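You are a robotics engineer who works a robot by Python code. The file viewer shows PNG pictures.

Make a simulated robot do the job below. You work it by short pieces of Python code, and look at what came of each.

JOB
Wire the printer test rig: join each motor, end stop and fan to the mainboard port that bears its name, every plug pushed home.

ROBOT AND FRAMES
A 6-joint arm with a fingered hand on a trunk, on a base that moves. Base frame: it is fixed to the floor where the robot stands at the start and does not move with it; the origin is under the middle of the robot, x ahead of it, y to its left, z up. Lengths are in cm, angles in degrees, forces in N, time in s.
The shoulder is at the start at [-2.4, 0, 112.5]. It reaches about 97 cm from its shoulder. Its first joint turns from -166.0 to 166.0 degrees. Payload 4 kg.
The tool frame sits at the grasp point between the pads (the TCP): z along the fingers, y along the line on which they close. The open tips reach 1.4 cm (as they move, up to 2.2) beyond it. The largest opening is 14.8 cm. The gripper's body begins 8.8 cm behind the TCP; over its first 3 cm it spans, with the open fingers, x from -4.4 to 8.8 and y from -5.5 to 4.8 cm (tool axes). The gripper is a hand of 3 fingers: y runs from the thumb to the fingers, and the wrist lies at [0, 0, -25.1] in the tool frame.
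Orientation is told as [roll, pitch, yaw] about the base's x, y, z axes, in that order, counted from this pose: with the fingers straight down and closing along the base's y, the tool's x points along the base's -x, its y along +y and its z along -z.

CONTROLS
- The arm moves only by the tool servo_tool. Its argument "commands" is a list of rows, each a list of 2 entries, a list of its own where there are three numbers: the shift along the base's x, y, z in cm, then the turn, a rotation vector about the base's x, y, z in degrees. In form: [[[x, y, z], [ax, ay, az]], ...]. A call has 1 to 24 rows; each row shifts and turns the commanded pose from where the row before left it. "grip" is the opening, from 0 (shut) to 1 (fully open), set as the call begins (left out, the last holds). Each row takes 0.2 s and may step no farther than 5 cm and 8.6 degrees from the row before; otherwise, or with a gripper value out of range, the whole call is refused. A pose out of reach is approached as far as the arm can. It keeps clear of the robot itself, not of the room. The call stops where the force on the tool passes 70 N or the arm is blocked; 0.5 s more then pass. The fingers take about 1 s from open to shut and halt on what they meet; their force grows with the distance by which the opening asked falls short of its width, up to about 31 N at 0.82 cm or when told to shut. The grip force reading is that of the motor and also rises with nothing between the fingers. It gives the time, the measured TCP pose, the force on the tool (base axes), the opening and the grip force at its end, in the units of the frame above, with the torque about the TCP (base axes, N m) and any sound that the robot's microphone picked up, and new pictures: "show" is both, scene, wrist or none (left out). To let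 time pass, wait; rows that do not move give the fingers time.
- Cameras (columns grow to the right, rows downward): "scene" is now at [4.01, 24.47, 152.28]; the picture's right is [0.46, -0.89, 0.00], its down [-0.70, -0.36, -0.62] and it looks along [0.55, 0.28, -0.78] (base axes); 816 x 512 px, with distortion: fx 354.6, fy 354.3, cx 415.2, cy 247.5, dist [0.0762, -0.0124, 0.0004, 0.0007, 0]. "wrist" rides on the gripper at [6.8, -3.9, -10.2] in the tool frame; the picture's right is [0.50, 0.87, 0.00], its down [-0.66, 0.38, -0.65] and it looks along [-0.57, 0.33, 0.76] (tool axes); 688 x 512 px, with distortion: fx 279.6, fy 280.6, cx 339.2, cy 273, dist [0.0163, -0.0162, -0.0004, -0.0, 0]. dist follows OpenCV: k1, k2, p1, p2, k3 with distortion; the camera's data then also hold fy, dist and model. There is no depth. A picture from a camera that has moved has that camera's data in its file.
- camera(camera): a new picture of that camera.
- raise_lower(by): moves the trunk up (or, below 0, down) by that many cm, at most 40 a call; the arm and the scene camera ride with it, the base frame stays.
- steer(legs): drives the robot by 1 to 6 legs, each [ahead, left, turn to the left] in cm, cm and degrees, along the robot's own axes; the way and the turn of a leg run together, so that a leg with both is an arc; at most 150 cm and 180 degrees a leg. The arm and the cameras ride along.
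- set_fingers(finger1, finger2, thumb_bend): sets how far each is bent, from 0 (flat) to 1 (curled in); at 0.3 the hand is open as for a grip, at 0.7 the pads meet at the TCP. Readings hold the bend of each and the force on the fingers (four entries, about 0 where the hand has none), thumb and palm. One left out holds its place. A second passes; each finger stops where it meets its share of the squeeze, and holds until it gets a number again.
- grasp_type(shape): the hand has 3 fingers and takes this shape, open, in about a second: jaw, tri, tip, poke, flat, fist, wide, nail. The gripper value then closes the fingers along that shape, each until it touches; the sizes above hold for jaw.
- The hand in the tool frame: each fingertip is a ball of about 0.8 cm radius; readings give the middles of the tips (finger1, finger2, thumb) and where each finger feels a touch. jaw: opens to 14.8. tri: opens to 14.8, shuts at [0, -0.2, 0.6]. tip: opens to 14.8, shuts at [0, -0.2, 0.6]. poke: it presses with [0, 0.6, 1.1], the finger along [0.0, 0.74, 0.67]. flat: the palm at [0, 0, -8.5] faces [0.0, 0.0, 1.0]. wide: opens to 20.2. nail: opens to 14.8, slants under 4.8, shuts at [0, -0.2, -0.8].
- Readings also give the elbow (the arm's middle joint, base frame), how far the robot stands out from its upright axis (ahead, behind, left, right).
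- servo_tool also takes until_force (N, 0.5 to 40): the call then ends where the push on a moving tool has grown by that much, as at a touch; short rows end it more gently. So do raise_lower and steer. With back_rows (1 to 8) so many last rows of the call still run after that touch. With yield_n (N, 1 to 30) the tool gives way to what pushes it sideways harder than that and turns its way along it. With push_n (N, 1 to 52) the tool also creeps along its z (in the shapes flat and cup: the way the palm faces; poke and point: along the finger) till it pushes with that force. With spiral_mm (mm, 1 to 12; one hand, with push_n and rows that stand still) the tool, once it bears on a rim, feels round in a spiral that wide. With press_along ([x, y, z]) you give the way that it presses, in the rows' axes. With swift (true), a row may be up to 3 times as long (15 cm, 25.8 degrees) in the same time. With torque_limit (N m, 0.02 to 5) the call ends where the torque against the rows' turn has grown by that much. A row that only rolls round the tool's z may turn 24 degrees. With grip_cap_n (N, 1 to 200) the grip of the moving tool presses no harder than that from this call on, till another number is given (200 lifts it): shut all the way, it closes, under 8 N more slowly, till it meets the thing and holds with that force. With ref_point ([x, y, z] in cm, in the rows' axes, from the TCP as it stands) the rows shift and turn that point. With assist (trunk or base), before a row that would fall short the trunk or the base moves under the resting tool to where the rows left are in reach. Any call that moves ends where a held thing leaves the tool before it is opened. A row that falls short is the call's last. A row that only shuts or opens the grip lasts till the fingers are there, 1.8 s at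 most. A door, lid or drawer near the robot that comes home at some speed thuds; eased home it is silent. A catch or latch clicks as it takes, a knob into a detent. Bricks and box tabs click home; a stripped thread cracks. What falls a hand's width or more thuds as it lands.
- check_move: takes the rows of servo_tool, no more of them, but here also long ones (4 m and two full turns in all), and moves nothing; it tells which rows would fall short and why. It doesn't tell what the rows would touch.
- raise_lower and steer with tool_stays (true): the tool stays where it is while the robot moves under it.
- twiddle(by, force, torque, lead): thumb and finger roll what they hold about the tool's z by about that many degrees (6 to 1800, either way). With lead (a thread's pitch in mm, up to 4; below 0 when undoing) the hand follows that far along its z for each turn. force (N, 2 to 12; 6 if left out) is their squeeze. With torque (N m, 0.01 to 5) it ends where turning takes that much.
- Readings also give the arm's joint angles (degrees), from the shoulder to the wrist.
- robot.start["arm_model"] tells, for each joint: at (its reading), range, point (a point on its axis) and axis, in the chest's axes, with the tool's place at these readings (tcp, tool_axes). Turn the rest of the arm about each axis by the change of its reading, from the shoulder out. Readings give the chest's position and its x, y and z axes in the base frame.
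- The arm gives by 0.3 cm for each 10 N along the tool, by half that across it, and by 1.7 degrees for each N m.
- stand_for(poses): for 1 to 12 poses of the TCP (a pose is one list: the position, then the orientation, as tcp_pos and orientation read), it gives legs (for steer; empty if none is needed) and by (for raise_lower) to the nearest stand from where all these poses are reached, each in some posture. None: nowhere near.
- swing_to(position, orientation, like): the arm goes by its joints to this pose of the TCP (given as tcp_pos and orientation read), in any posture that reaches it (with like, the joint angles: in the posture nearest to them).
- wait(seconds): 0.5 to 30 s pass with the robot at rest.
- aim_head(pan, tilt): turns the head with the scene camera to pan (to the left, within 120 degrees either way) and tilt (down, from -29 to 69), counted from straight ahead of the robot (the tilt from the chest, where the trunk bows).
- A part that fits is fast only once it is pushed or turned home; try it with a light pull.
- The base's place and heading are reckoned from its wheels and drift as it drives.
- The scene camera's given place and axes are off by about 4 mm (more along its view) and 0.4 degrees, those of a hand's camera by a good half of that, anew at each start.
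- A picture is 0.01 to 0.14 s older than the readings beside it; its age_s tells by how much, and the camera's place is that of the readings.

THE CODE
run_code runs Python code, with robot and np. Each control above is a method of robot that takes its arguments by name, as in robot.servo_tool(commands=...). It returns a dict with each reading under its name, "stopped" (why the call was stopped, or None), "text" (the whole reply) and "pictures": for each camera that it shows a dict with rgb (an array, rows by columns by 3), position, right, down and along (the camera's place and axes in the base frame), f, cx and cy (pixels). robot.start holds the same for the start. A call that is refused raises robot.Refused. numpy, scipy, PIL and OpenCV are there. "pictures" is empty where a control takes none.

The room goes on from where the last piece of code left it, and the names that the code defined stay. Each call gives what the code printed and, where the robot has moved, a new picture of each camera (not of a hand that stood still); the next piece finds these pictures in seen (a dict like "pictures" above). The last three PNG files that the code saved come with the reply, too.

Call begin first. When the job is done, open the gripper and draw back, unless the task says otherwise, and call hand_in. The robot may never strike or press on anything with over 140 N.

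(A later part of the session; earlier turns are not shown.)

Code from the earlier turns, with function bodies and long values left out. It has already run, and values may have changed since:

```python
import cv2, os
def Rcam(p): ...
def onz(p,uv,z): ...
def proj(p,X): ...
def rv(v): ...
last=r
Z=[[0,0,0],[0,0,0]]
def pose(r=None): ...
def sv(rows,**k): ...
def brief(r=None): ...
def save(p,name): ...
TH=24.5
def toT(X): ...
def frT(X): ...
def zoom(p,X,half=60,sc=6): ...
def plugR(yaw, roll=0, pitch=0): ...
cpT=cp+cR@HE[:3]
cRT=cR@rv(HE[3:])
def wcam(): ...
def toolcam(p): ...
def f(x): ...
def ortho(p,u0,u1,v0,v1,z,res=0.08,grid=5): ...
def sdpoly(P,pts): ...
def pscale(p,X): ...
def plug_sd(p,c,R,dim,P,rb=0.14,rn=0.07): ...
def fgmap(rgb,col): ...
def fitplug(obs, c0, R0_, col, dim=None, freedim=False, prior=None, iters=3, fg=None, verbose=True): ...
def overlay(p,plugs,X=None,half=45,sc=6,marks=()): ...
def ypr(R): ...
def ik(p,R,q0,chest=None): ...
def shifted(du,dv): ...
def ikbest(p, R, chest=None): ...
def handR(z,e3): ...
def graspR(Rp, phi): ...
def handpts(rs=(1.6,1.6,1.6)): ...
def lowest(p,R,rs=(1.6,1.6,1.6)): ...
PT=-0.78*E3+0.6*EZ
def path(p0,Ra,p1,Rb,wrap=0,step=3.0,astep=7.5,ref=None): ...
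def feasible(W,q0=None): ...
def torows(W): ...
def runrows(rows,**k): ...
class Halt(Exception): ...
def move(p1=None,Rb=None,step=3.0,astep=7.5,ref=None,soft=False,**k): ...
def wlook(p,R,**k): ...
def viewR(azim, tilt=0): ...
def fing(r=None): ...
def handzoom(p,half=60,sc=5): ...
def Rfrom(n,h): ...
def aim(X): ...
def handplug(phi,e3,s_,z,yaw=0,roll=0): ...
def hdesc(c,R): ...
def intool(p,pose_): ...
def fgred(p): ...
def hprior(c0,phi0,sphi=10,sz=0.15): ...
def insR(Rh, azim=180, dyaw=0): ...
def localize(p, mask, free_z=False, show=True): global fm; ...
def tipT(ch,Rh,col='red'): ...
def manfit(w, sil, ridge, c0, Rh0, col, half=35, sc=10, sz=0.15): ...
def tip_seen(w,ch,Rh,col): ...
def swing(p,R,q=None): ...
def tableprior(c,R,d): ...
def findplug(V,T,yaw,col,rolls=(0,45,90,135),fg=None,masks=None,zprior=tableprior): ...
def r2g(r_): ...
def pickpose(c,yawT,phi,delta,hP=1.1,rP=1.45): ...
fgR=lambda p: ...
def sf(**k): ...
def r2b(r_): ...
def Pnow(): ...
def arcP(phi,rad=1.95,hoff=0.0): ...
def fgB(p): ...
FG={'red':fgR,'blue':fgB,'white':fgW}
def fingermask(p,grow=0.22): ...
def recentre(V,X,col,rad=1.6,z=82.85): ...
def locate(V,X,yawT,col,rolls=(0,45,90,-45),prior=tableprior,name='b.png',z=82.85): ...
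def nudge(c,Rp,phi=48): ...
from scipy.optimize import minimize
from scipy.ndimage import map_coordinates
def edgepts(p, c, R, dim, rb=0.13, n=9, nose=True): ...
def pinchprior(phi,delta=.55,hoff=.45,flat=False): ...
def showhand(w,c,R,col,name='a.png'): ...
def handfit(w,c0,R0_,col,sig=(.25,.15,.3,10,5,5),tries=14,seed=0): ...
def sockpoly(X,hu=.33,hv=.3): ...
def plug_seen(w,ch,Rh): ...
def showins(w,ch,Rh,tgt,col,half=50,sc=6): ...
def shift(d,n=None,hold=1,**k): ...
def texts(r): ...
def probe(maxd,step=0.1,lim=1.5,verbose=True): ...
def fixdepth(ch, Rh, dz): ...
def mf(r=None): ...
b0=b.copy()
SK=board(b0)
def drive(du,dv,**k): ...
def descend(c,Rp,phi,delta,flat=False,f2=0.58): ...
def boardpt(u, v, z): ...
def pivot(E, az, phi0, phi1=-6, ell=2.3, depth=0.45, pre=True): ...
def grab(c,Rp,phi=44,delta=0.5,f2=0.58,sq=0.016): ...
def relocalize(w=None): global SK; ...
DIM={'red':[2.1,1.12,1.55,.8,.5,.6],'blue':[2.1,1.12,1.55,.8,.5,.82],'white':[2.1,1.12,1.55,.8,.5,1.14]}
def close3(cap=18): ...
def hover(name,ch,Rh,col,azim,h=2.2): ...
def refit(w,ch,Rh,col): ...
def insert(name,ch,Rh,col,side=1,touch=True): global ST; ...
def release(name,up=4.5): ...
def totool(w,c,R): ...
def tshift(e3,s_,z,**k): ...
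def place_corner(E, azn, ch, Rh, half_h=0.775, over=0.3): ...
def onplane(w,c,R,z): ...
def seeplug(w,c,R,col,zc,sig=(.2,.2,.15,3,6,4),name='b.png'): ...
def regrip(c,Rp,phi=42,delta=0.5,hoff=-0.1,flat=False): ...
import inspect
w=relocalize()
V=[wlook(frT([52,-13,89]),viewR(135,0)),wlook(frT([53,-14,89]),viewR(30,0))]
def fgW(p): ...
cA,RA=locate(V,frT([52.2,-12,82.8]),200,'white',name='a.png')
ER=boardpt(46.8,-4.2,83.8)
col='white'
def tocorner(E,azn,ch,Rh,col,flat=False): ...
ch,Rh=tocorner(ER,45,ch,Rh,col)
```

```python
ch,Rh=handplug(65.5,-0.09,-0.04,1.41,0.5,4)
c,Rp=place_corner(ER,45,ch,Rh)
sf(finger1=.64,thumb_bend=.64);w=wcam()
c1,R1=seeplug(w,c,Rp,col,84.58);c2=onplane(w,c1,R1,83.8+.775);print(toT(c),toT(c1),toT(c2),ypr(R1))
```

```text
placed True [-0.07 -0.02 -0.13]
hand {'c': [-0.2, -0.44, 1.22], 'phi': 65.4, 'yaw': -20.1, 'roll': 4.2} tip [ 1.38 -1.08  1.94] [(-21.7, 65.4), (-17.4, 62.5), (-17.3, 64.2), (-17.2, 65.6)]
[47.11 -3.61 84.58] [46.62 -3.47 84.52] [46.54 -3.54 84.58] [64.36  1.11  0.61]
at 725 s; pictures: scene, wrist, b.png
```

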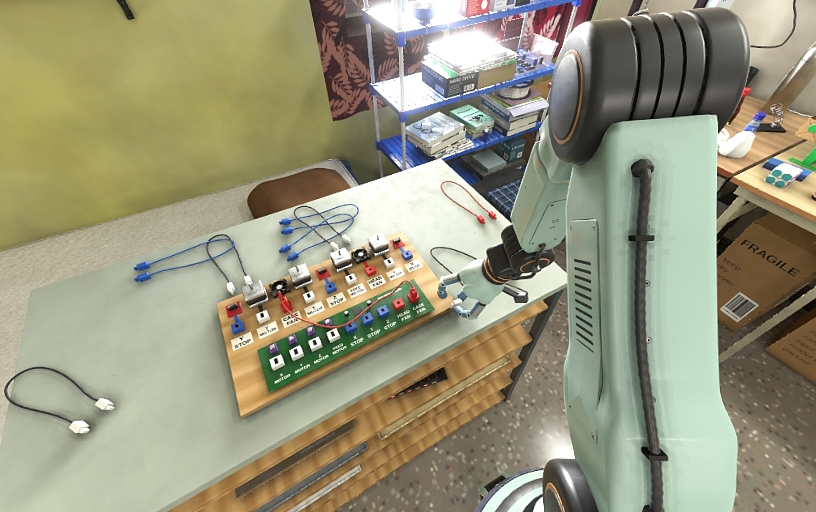

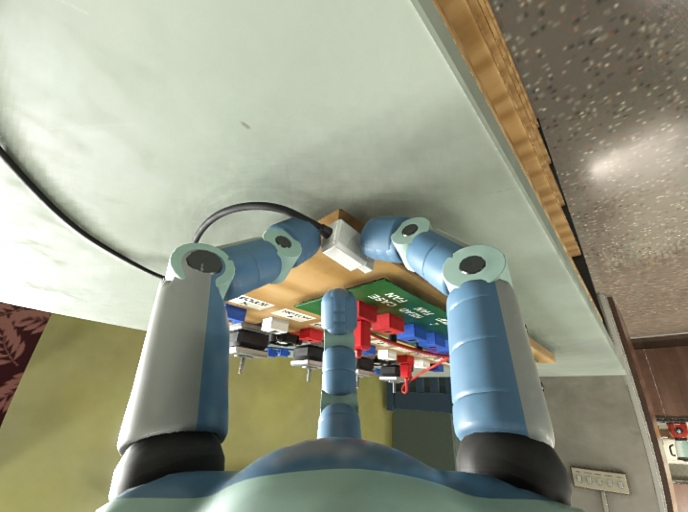

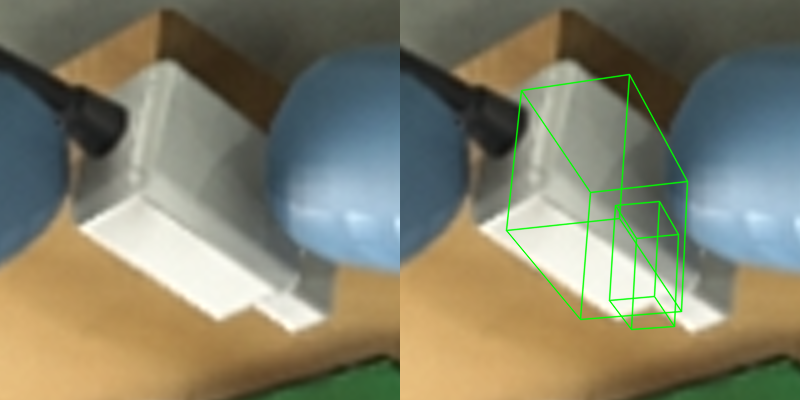

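```python
def widefit(w,c,yaws,col,zc,rolls=(0,),name='b.png'):
    best=[]
    wt=toolcam(w);im=np.sqrt(w['rgb'].astype(np.float32)/255)*100;G={}
    for s_ in (1.6,0.7):
        f=cv2.GaussianBlur(im,(0,0),s_);G[s_]=[(cv2.Sobel(f[...,k],cv2.CV_32F,1,0)/8,cv2.Sobel(f[...,k],cv2.CV_32F,0,1)/8) for k in range(3)]
    rng=np.random.default_rng(0)
    for ro in rolls:
      for y in yaws:
        for t in range(4):
            def un(x): return np.array([c[0]+x[0]*.4,c[1]+x[1]*.4,zc]),plugR(TH+y+x[2]*12,ro+x[3]*4)
            def cost(x,s_):
                cc,R=un(x);P,N,Wt=edgepts(w,cc,R,DIM[col]);co=[P[:,1],P[:,0]]
                g=np.sqrt(sum((map_coordinates(gx,co,order=1)*N[:,0]+map_coordinates(gy,co,order=1)*N[:,1])**2 for gx,gy in G[s_]))
                return -1.5*np.sum(Wt*(g/(g+4)-.2))+0.2*x@x
            x=rng.normal(size=4)*.6*(t>0)
            for s_,st in ((1.6,.5),(0.7,.2)):
                x=minimize(cost,x,args=(s_,),method='Nelder-Mead',options=dict(initial_simplex=np.vstack([x,x+np.eye(4)*st]),maxfev=120,xatol=.02,fatol=.01)).x
            best.append((cost(x,.7),)+un(x))
    best.sort(key=lambda t:t[0]);_,cc,R=best[0];print('plug',toT(cc),ypr(R),[(round(b[0],1),int(ypr(b[2])[0])) for b in best[:6]])
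    if name: save(np.hstack([zoom(w,cc,40,5)[0],overlay(w,[(cc,R,DIM[col])],half=40,sc=5)]),name)
    return cc,R
c1,R1=widefit(w,c,(60,80,100),col,84.575);print(toT(ER),toT(pose()[0]+pose()[1]@Pnow()))
T=np.array(last['fingertips']);print([toT(pose()[0]+pose()[1]@t) for t in T])
```

```text
plug [46.55 -3.49 84.58] [71.83  0.    2.03] [(np.float64(-35.9), 71), (np.float64(-35.8), 71), (np.float64(-35.8), 71), (np.float64(-34.8), 68), (np.float64(-34.3), 80), (np.float64(-34.1), 92)]
[46.58 -4.14 83.8 ] [46.2  -4.36 84.82]
[array([45.02, -3.09, 84.72]), array([48.86, -1.68, 86.56]), array([47.38, -5.63, 84.92])]
at 725 s; pictures: b.png
```

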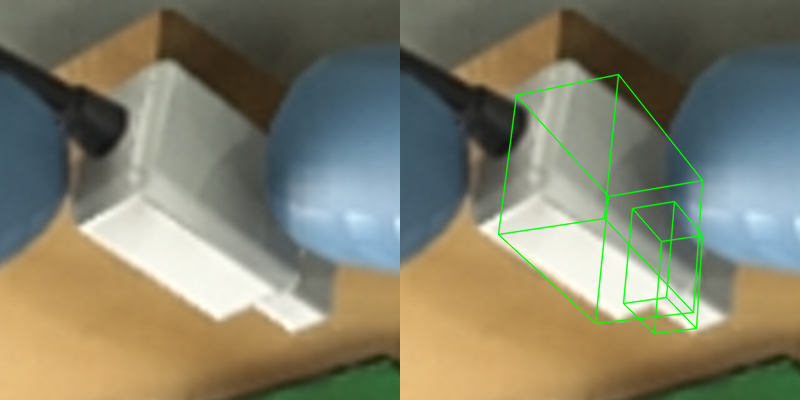

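```python
u0=proj(w,c1)[0]
for xy,z in (((80,228),85.35),((140,195),85.35),((220,320),85.35),((297,332),85.15),((327,322),85.15),((168,60),83.8),((163,10),82),((120,85),83.8)):
    print(xy,toT(onz(w,u0+(np.array(xy)-200)/5,z)))
```

```text
(80, 228) [46.83 -4.77 85.35]
(140, 195) [45.93 -4.85 85.35]
(220, 320) [47.18 -2.47 85.35]
(297, 332) [47.01 -1.42 85.15]
(327, 322) [46.58 -1.42 85.15]
(168, 60) [45.92 -4.65 83.8 ]
(163, 10) [47.19 -3.63 82.  ]
(120, 85) [46.57 -4.66 83.8 ]
at 725 s; pictures: none, as the robot has not moved
```

```python
mk=[np.array([boardpt(46.8,-4.2,z),boardpt(46.85,3,z),boardpt(54,3,z),boardpt(54,-4.2,z)]) for z in (82,83.8)]
save(overlay(w,[],X=c1,half=90,sc=6,marks=mk),'a.png')
save(np.hstack([ortho(V[0],42,58,-10,4,83.8,0.025,2),ortho(V[1],42,58,-10,4,83.8,0.025,2)]),'b.png')
```

```text
at 725 s; pictures: a.png, b.png
```

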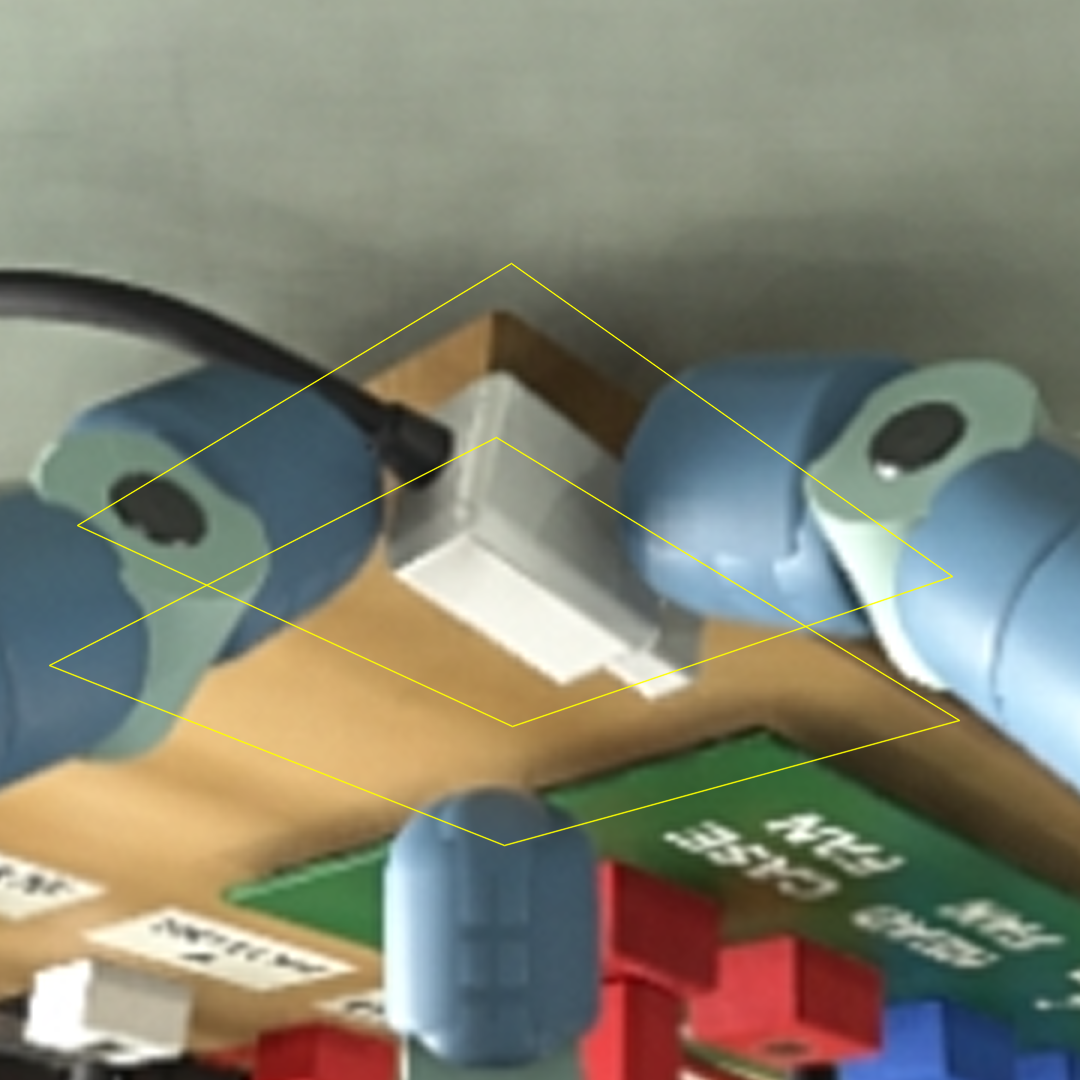

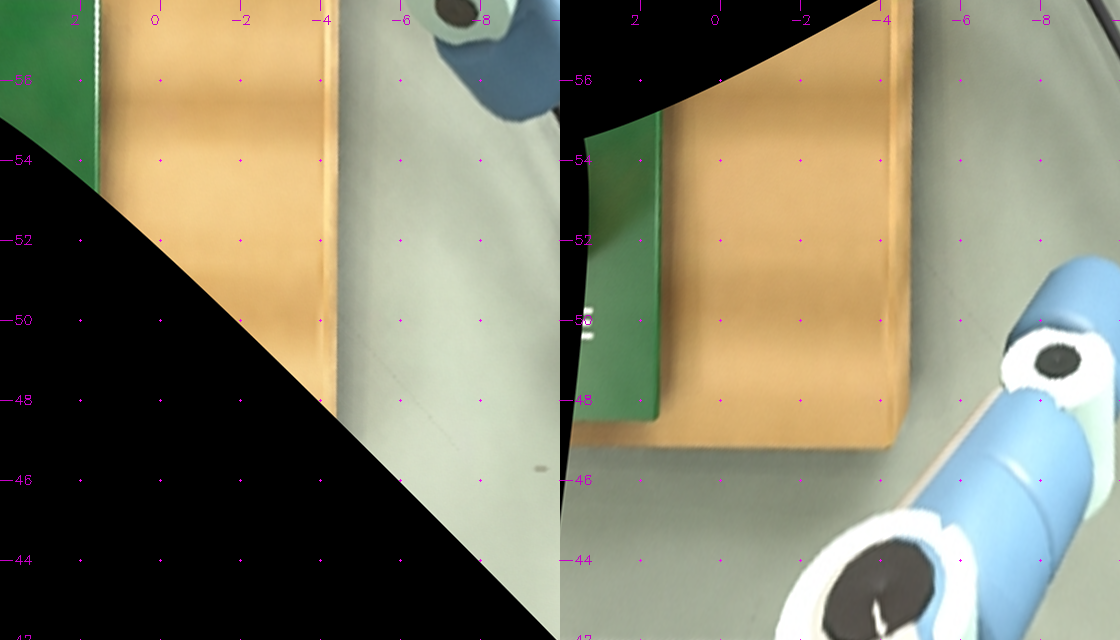

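```python
shift(frT([1.0,0.1,0]),n=6,hold=2);w=wcam();fing()
save(zoom(w,c1+frT([.8,0,0]),60,6)[0],'a.png')
```

```text
tips(e3,s,z) [[-0.9, -1.72, 0.59], [3.22, -0.02, 0.61], [-0.98, 1.65, 0.6]] touch [] ff [0.1, 0.0, 0.1, 0.1, 0.0, 0.0] gf 0.1 F [-0.3, -0.9, -0.1]
at 727 s; pictures: scene, wrist, a.png
```

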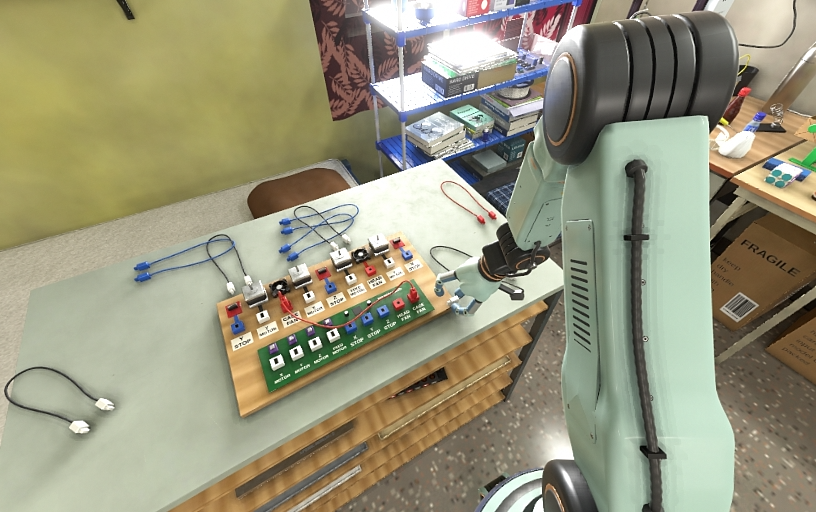

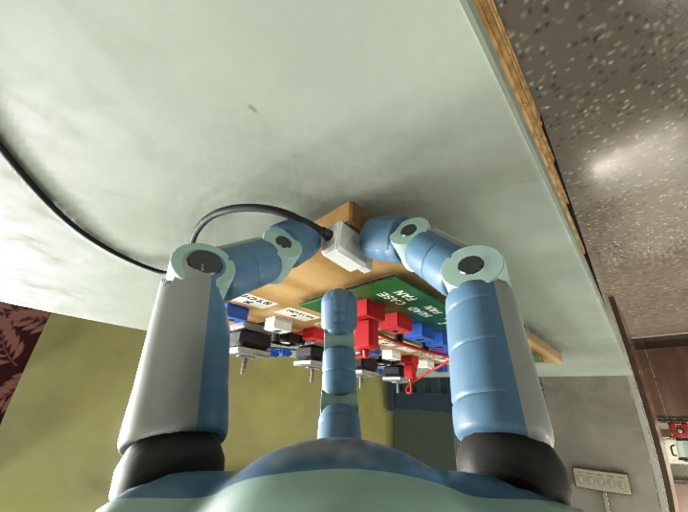

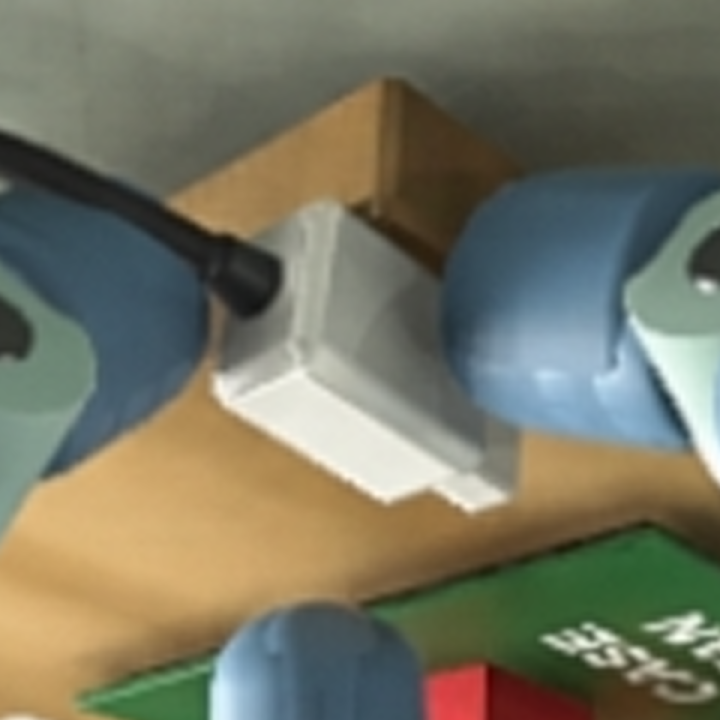

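```python
for az in (65,80,90): print(az,ikbest(ER+[0,0,.8],graspR(plugR(TH+az),44)))
P=pose()[0]+pose()[1]@Pnow();print(toT(P))
R=graspR(plugR(TH+65),50);Pn=P+frT([0.1,0.25,0.05])
print(lowest(Pn-R@Pnow(),R))
move(Pn-R@Pnow(),R,step=.3,astep=3,ref=Pnow());w=wcam();fing()
save(zoom(w,Pn,60,6)[0],'a.png')
```

```text
65 (array([ 40.,  44.,   0., 112.,  63.,  57., 139.]), True)
80 (array([ 38.,  47.,   0., 103.,  50.,  63., 141.]), True)
90 (array([ 36.,  49.,   0.,  97.,  43.,  68., 141.]), True)
[47.13 -4.15 84.71]
{'f1': np.float64(83.89), 'f2': np.float64(85.43), 'th': np.float64(83.89), 'body': np.float64(90.21), 'cam': np.float64(87.64)}
tips(e3,s,z) [[-0.9, -1.72, 0.59], [3.22, -0.02, 0.61], [-0.98, 1.65, 0.6]] touch [] ff [0.0, 0.1, 0.0, 0.1, 0.1, 0.0] gf 0.1 F [0.3, -0.2, 0.2]
at 729 s; pictures: scene, wrist, a.png
```

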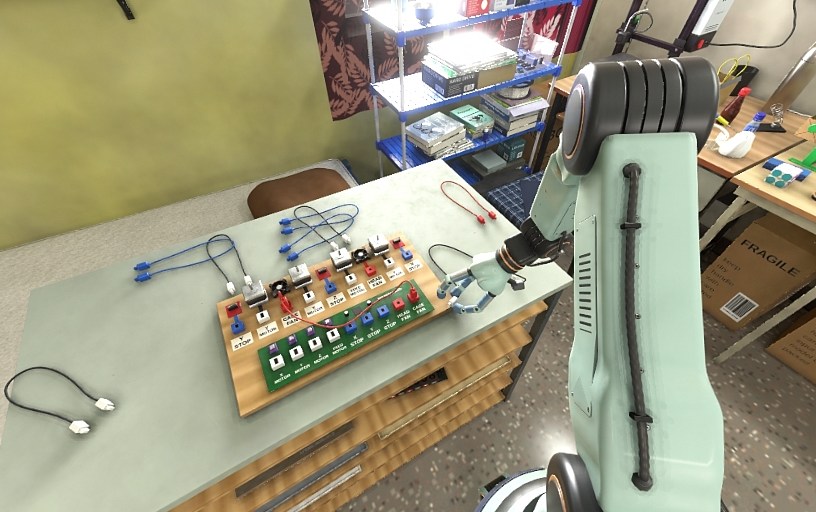

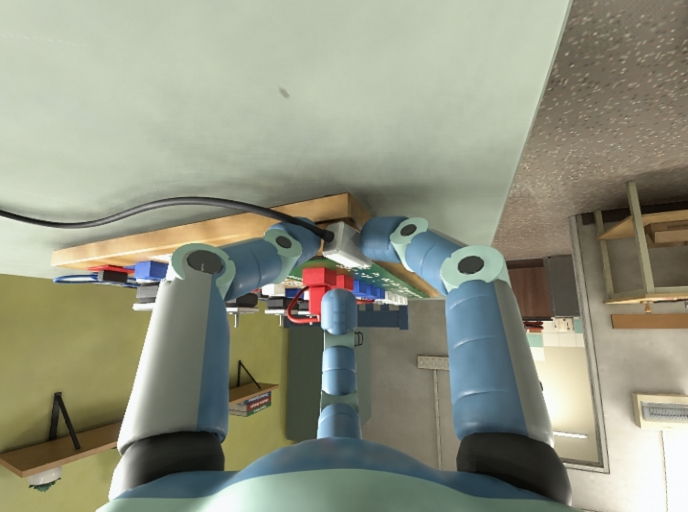

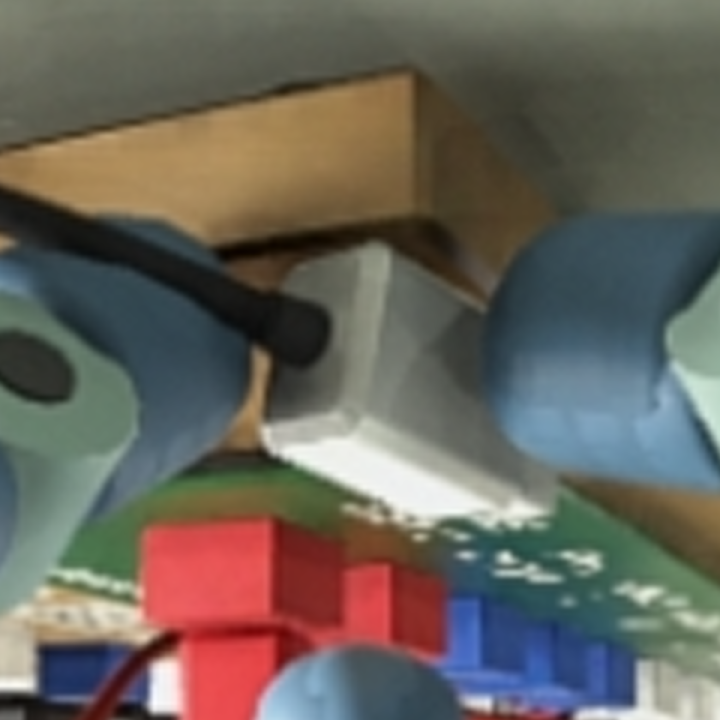

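```python
g=[]
for b in (.650,.658,.666,.675):
    sf(finger1=b+.002,thumb_bend=b-.002);fing();g.append(wcam())
save(np.hstack([handzoom(q,40,4) for q in g]),'a.png')
```

```text
tips(e3,s,z) [[-0.78, -1.55, 0.62], [3.22, -0.02, 0.61], [-0.98, 1.65, 0.6]] touch [] ff [0.1, 0.0, 0.1, 0.0, 0.0, 0.0] gf 0.0 F [0.7, 1.1, 1.2]
tips(e3,s,z) [[-0.71, -1.3, 0.61], [3.22, -0.02, 0.61], [-0.84, 1.44, 0.64]] touch [[-0.53, -0.76, 0.91], None, [-0.6, 0.7, 0.77]] ff [0.5, 0.0, 0.1, 0.1, 0.4, 0.0] gf 0.8 F [-0.4, -0.1, -0.2]
tips(e3,s,z) [[-0.84, -1.35, 0.75], [3.22, -0.02, 0.61], [-0.78, 1.42, 0.56]] touch [] ff [0.1, 0.0, 0.0, 0.1, 0.0, 0.1] gf 0.1 F [-0.3, -0.1, 0.4]
tips(e3,s,z) [[-0.57, -1.02, 0.55], [3.22, -0.02, 0.61], [-0.65, 1.14, 0.59]] touch [[-0.4, -0.43, 0.65], None, [-0.19, 0.79, 0.92]] ff [2.1, 0.1, 0.0, 0.0, 1.7, 0.0] gf 2.2 F [0.2, 0.1, -0.7]
at 734 s; pictures: scene, wrist, a.png
```

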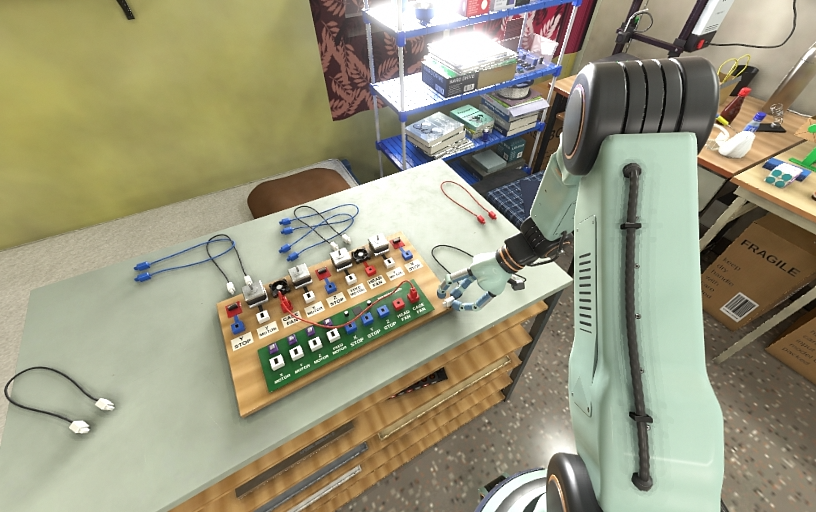

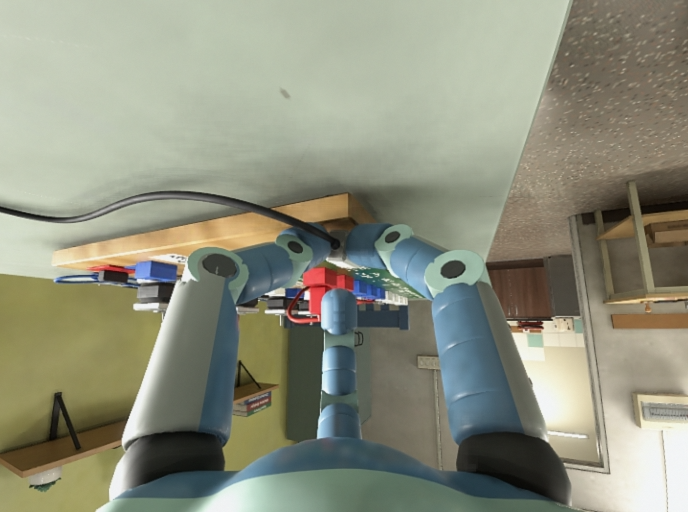

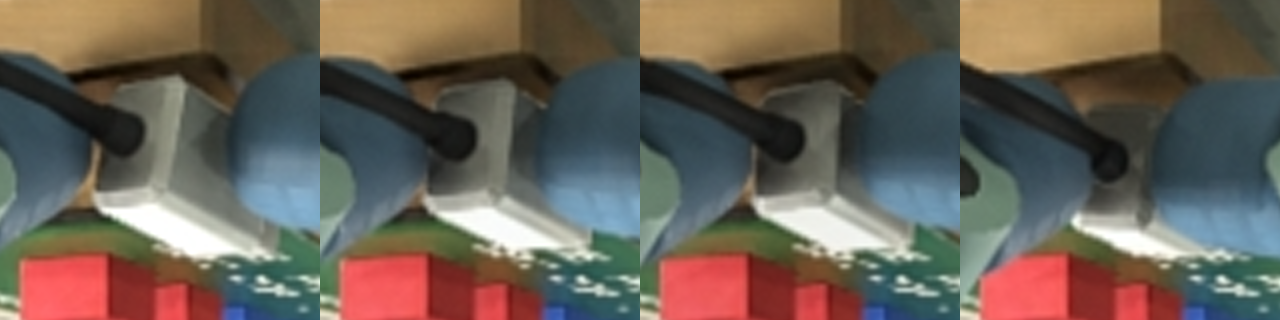

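```python
shift(frT([1.8,0,0.08]),n=6,hold=1);fing()
sf(finger1=.655,thumb_bend=.655);sf(finger1=.62,thumb_bend=.62);g=[wcam()]
shift([0,0,3.5],n=6);sf(finger1=.5,thumb_bend=.5,finger2=.5)
V=[wlook(frT([49.5,-2.5,90.5]),viewR(-45,0),ref=PT),wlook(frT([49.5,-2.5,90.5]),viewR(45,0))]
save(np.hstack([zoom(q,frT([49.5,-2.5,84.6]),60,4)[0] for q in g+V]),'a.png');brief()
```

```text
tips(e3,s,z) [[-0.58, -1.07, 0.63], [3.22, -0.02, 0.61], [-0.68, 1.2, 0.57]] touch [[-0.52, -0.56, 0.83], None, None] ff [0.3, 0.0, 0.0, 0.1, 0.1, 0.0] gf 0.1 F [0.4, 0.4, -0.3]
t 744.9 p [45.87, 18.15, 90.52] o [0.3, -0.2, -140.2] F [0.2, 0.4, 0.3] w 6.3 ff [0.0, 0.0, 0.1, 0.1, 0.0, 0.0] J [15.3, 25.3, 0.0, 112.9, 2.9, 34.4, 56.9]
at 745 s; pictures: scene, wrist, a.png
```

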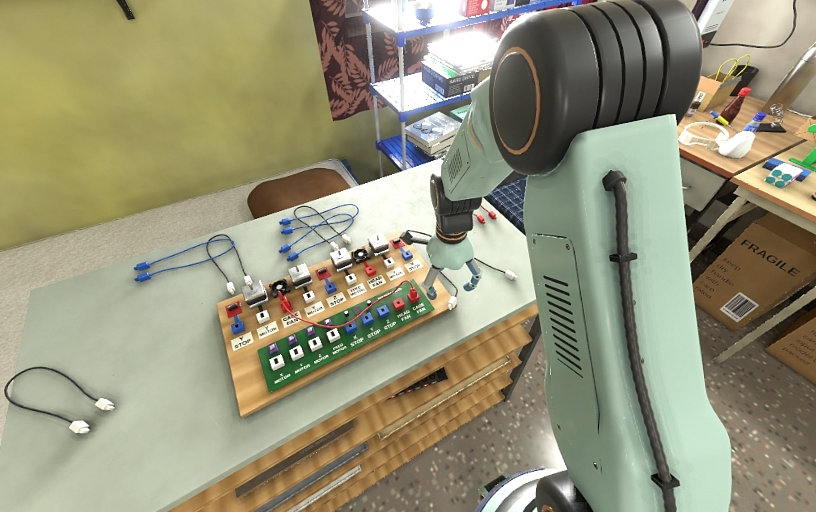

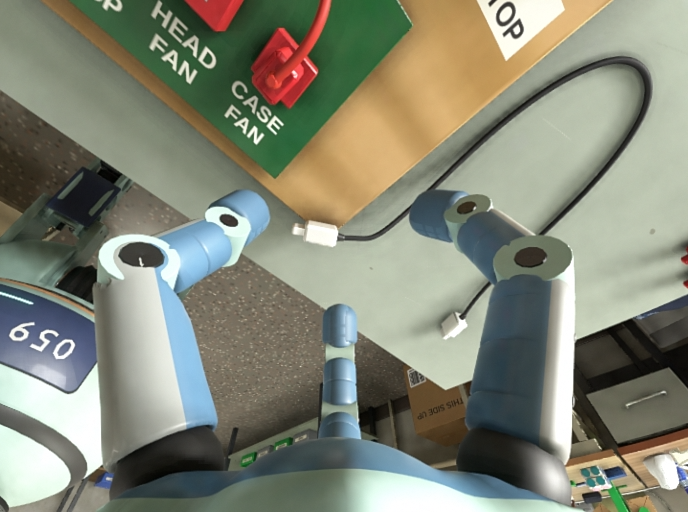

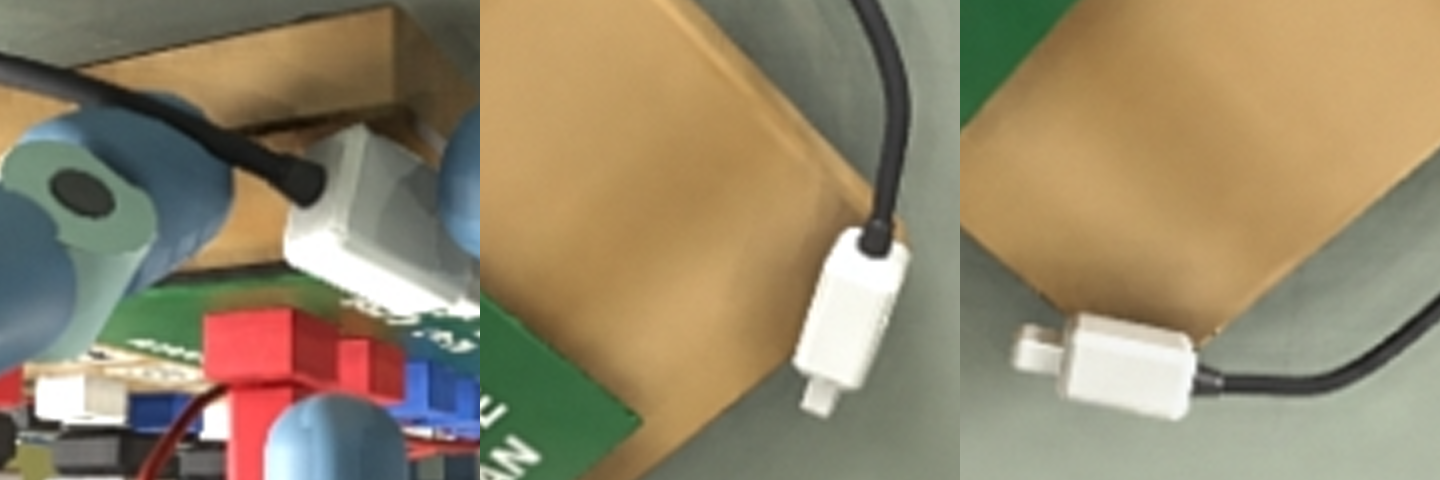

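```python
def fgW(p):
    f=cv2.GaussianBlur(p['rgb'].astype(float),(0,0),0.6);x=(f[...,0]-f[...,1])/(f.sum(2)+30)*100
    return np.clip((x+1.05)/0.85,0,1)*np.clip((f.max(2)-95)/30,0,1)*np.clip((5.5-x)/2.5,0,1)
FG['white']=fgW
def surfprior(zs):
    return lambda c,R,d:[(c[2]-(np.abs(R[2])@(np.array(d[:3])/2-0.14))-0.14-zs)/0.06*.6]
c,Rp=locate(V,frT([47.3,-3,84.6]),125,'white',rolls=(0,),prior=surfprior(83.8),z=84.7)
print(ikbest(c,graspR(plugR(TH+ypr(Rp)[0]),44)))
```

```text
plug [47.17 -3.11 84.86] ypr [123.52   7.25   9.91] [(9, 0.27)]
(array([ 28.,  55.,   0.,  80.,  23.,  82., 135.]), True)
at 745 s; pictures: b.png
```

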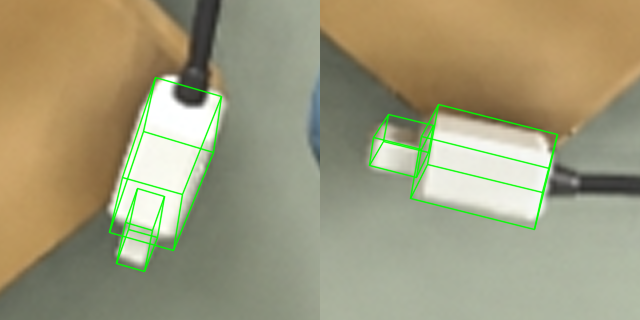

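```python
def touchdown(maxd=1.0,step=.08,lim=1.0):
    # lower till the mean force or a finger feels the surface
    for i in range(int(round(maxd/step))):
        r=sv([[[0,0,-step],[0,0,0]],Z,Z,Z]);F=r['mean force'];ff=r['finger forces']
        if F[2]>lim or max(ff[0],ff[4])>0.7: return (i+1)*step,F[2]
    return None,F[2]
def Pw(): 
    w=wcam();return w['position']+Rcam(w)@cRT.T@(Pnow()-cpT)
def around(c,Rp,phi,zs,delta=.5,flat=False,f2=.63):
    Rq=plugR(TH+ypr(Rp)[0],0);R=graspR(Rq,phi);P=c-delta*Rq[:,0];P[2]=zs+1.25
    b=0.612 if flat else 0.625;sf(finger1=b,thumb_bend=b,finger2=f2);Pt=Pnow()
    move(P+[0,0,3.5]-R@Pt,R);move(P+[0,0,.2]-R@Pt,R,step=.7)
    b=0.632 if flat else 0.645;sf(finger1=b,thumb_bend=b)
    shift(P-Pw());d,F=touchdown(.7);print('touch',d,F,'P',toT(Pw()-P)+[0,0,1.25]);fing()
    if d: shift([0,0,.03+max(F,0)/17])
    return wcam()
w=around(c,Rp,44,83.8);save(np.hstack([handzoom(w,40,7),overlay(w,[(c,Rp,DIM[col])],X=Pw(),half=40,sc=7)]),'a.png')
```

```text
touch 0.24 1.42 P [ 0.05 -0.1   0.96]
tips(e3,s,z) [[-0.92, -1.78, 0.6], [2.1, -0.15, 0.62], [-0.92, 1.69, 0.62]] touch [None, None, [-1.4, 1.49, 1.46]] ff [0.0, 0.0, 0.0, 0.1, 1.9, 0.0] gf 1.0 F [0.4, -0.5, 2.1]
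at 755 s; pictures: scene, wrist, a.png
```

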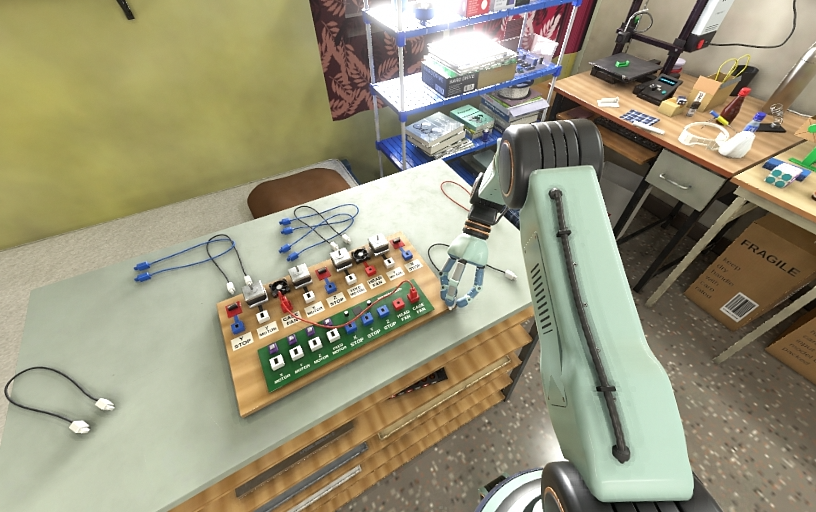

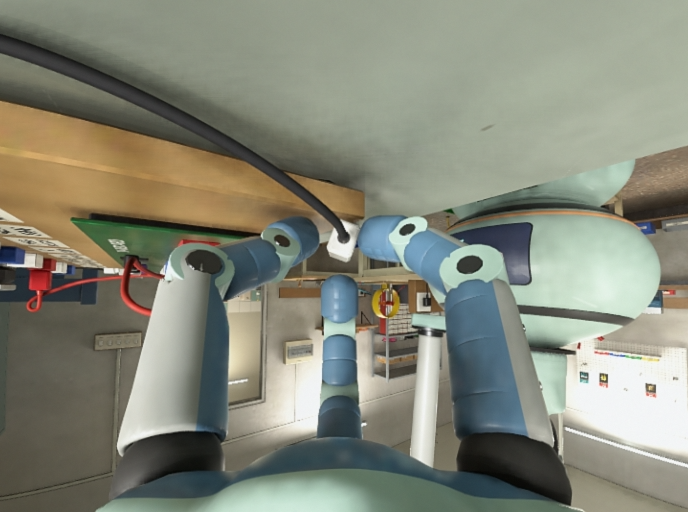

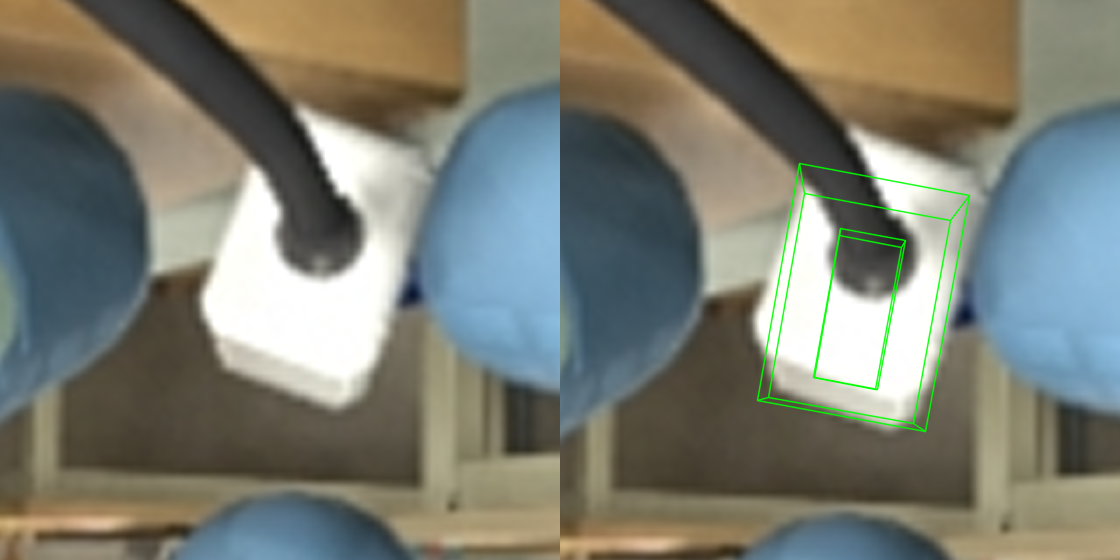

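```python
def pinch(flat=False,sq=.016,up=1.5):
    bc=0.651 if flat else 0.665;g=[wcam()]
    sf(finger1=bc,thumb_bend=bc);g.append(wcam())
    sf(finger1=bc+sq+.003,thumb_bend=bc+sq-.003);fing();g.append(wcam())
    r=sv([[[0,0,.2],[0,0,0]]]*2+[[[0,0,(up-.4)/3],[0,0,0]]]*3+[Z]);fing();g.append(wcam())
    save(np.hstack([handzoom(q,40,4) for q in g]),'a.png')
    if r['stopped'] or min(r['finger forces'][0],r['finger forces'][4])<2: raise Halt('not held %s'%r['stopped'])
tshift(0,-.12,0);pinch(up=2.5)
```

```text
tips(e3,s,z) [[-0.39, -1.01, 0.72], [2.1, -0.15, 0.62], [-0.7, 1.28, 0.74]] touch [[-0.52, -0.45, 0.69], None, [-0.56, 0.83, 0.54]] ff [7.4, 0.0, 0.1, 0.0, 7.6, 0.1] gf 7.6 F [-0.3, 0.1, 0.1]
tips(e3,s,z) [[-0.39, -1.01, 0.72], [2.1, -0.15, 0.62], [-0.7, 1.28, 0.74]] touch [[-0.58, -0.45, 0.73], None, [-0.5, 0.84, 0.57]] ff [7.4, 0.1, 0.0, 0.0, 7.5, 0.0] gf 7.2 F [0.3, -0.1, 0.1]
at 760 s; pictures: scene, wrist, a.png
```

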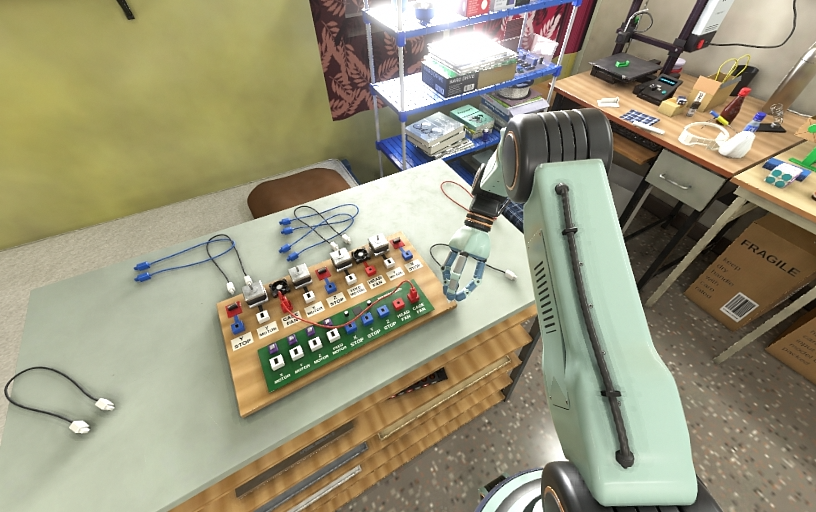

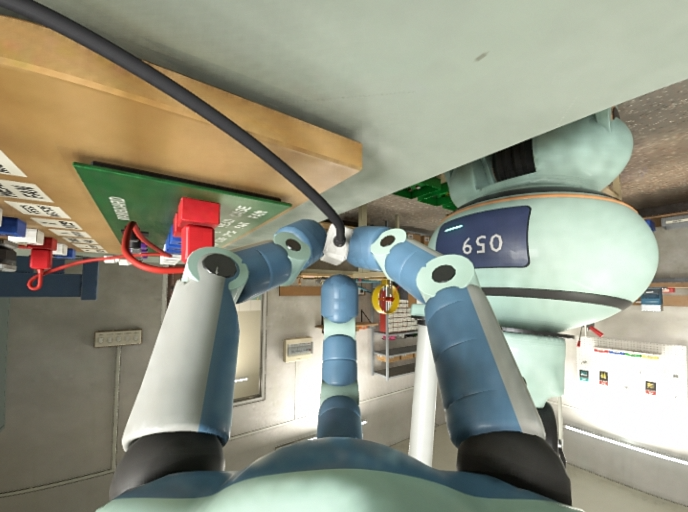

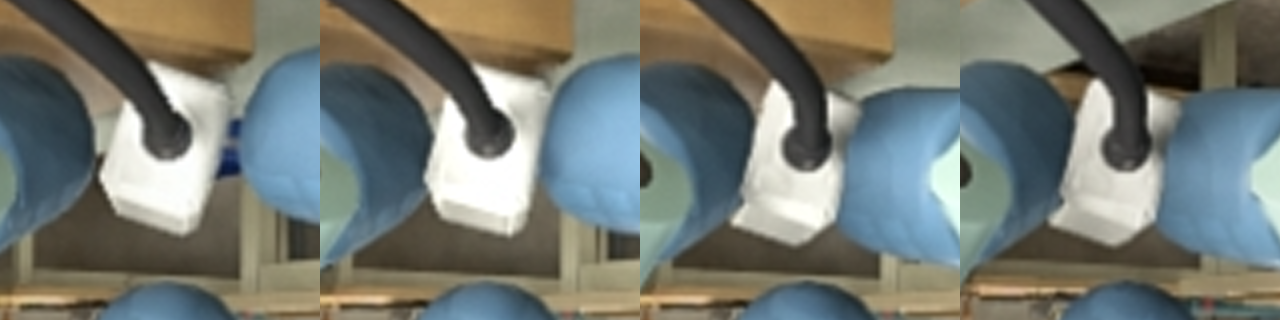

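```python
shift([0,0,1.5])
move(frT([44,-2,89]),viewR(0),ref=PT,step=1.5,astep=6);fing();g0=wcam()
w=pivot(boardpt(47.05,-1.5,83.8),180,44,depth=0.38)
```

```text
tips(e3,s,z) [[-0.3, -1.04, 0.66], [2.1, -0.15, 0.62], [-0.7, 1.28, 0.74]] touch [[-0.63, -0.49, 0.66], None, [-0.65, 0.79, 0.6]] ff [7.5, 0.1, 0.0, 0.1, 7.5, 0.0] gf 7.0 F [0.3, 0.3, -0.2]
wall at 1.9 expected 1.6 True
[(1.3, -0.0, 7.2), (2.6, 0.3, 6.8), (2.4, 0.5, 6.9), (2.4, 0.3, 6.7), (2.5, 1.2, 6.8), (1.3, 1.5, 6.9), (0.9, 0.4, 6.0)]
tips(e3,s,z) [[-0.32, -0.72, 0.47], [2.1, -0.15, 0.62], [-0.8, 1.36, 0.73]] touch [[-0.42, -0.39, 0.97], None, [-0.69, 0.93, 0.71]] ff [6.5, 0.0, 0.1, 0.1, 6.6, 0.1] gf 6.6 F [-0.7, 0.5, -0.2]
at 783 s; pictures: scene, wrist, b.png
```

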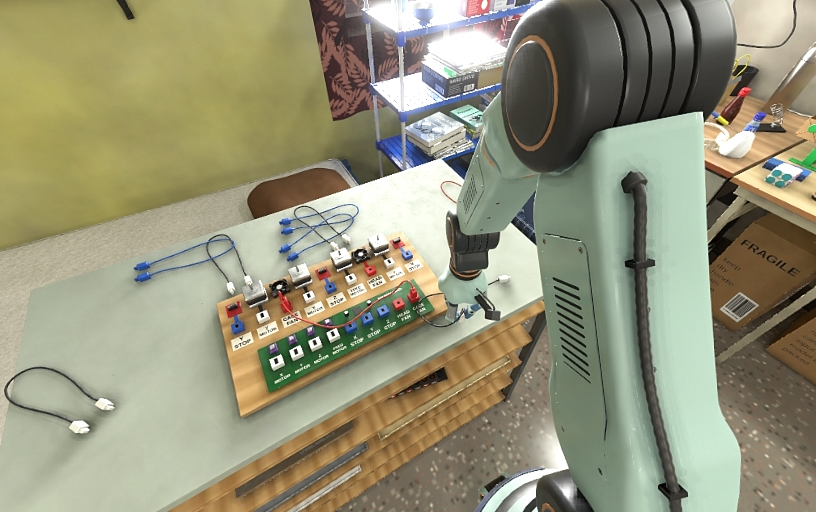

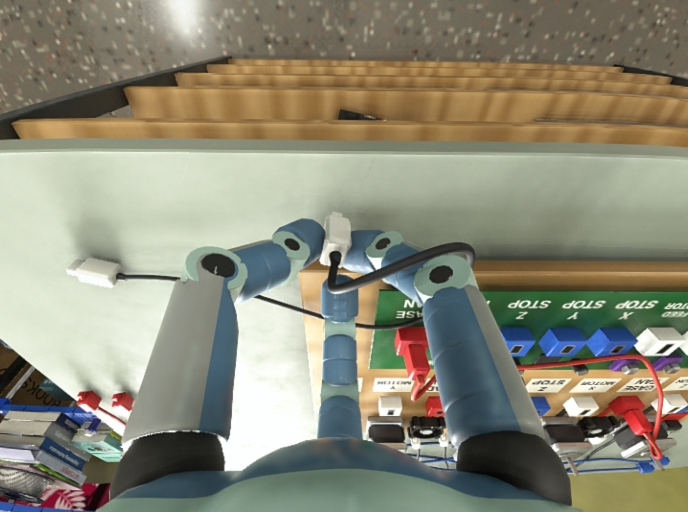

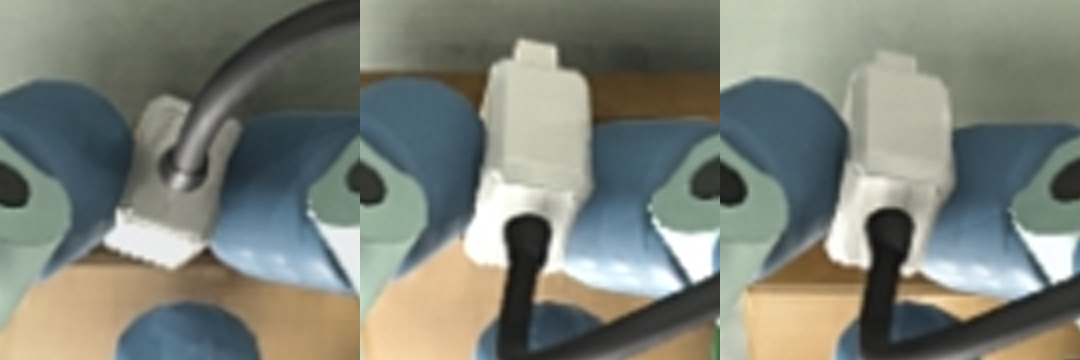

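```python
w=close3()
ch,Rh=handfit(w,*pinchprior(3,delta=.5,hoff=.1),col,sig=(.15,.15,.3,10,5,8));showhand(w,ch,Rh,col)
```

```text
tips(e3,s,z) [[-0.31, -0.88, 0.56], [0.29, -0.02, 0.51], [-0.66, 1.08, 0.66]] touch [[-0.35, -0.53, 0.54], [-0.31, -0.13, 0.61], [-0.57, 0.62, 0.61]] ff [10.9, 11.4, 0.0, 0.0, 11.9, 0.0] gf 12.4 F [-0.6, -0.7, 0.7]
hand {'c': [-1.07, 0.01, 0.93], 'phi': -21.6, 'yaw': 0.9, 'roll': 2.3} tip [-1.75  0.04  2.65] [(-27.1, -21.6), (-26.9, -21.7), (-25.6, -19.5), (-21.7, 13.0)]
at 787 s; pictures: scene, wrist, a.png
```

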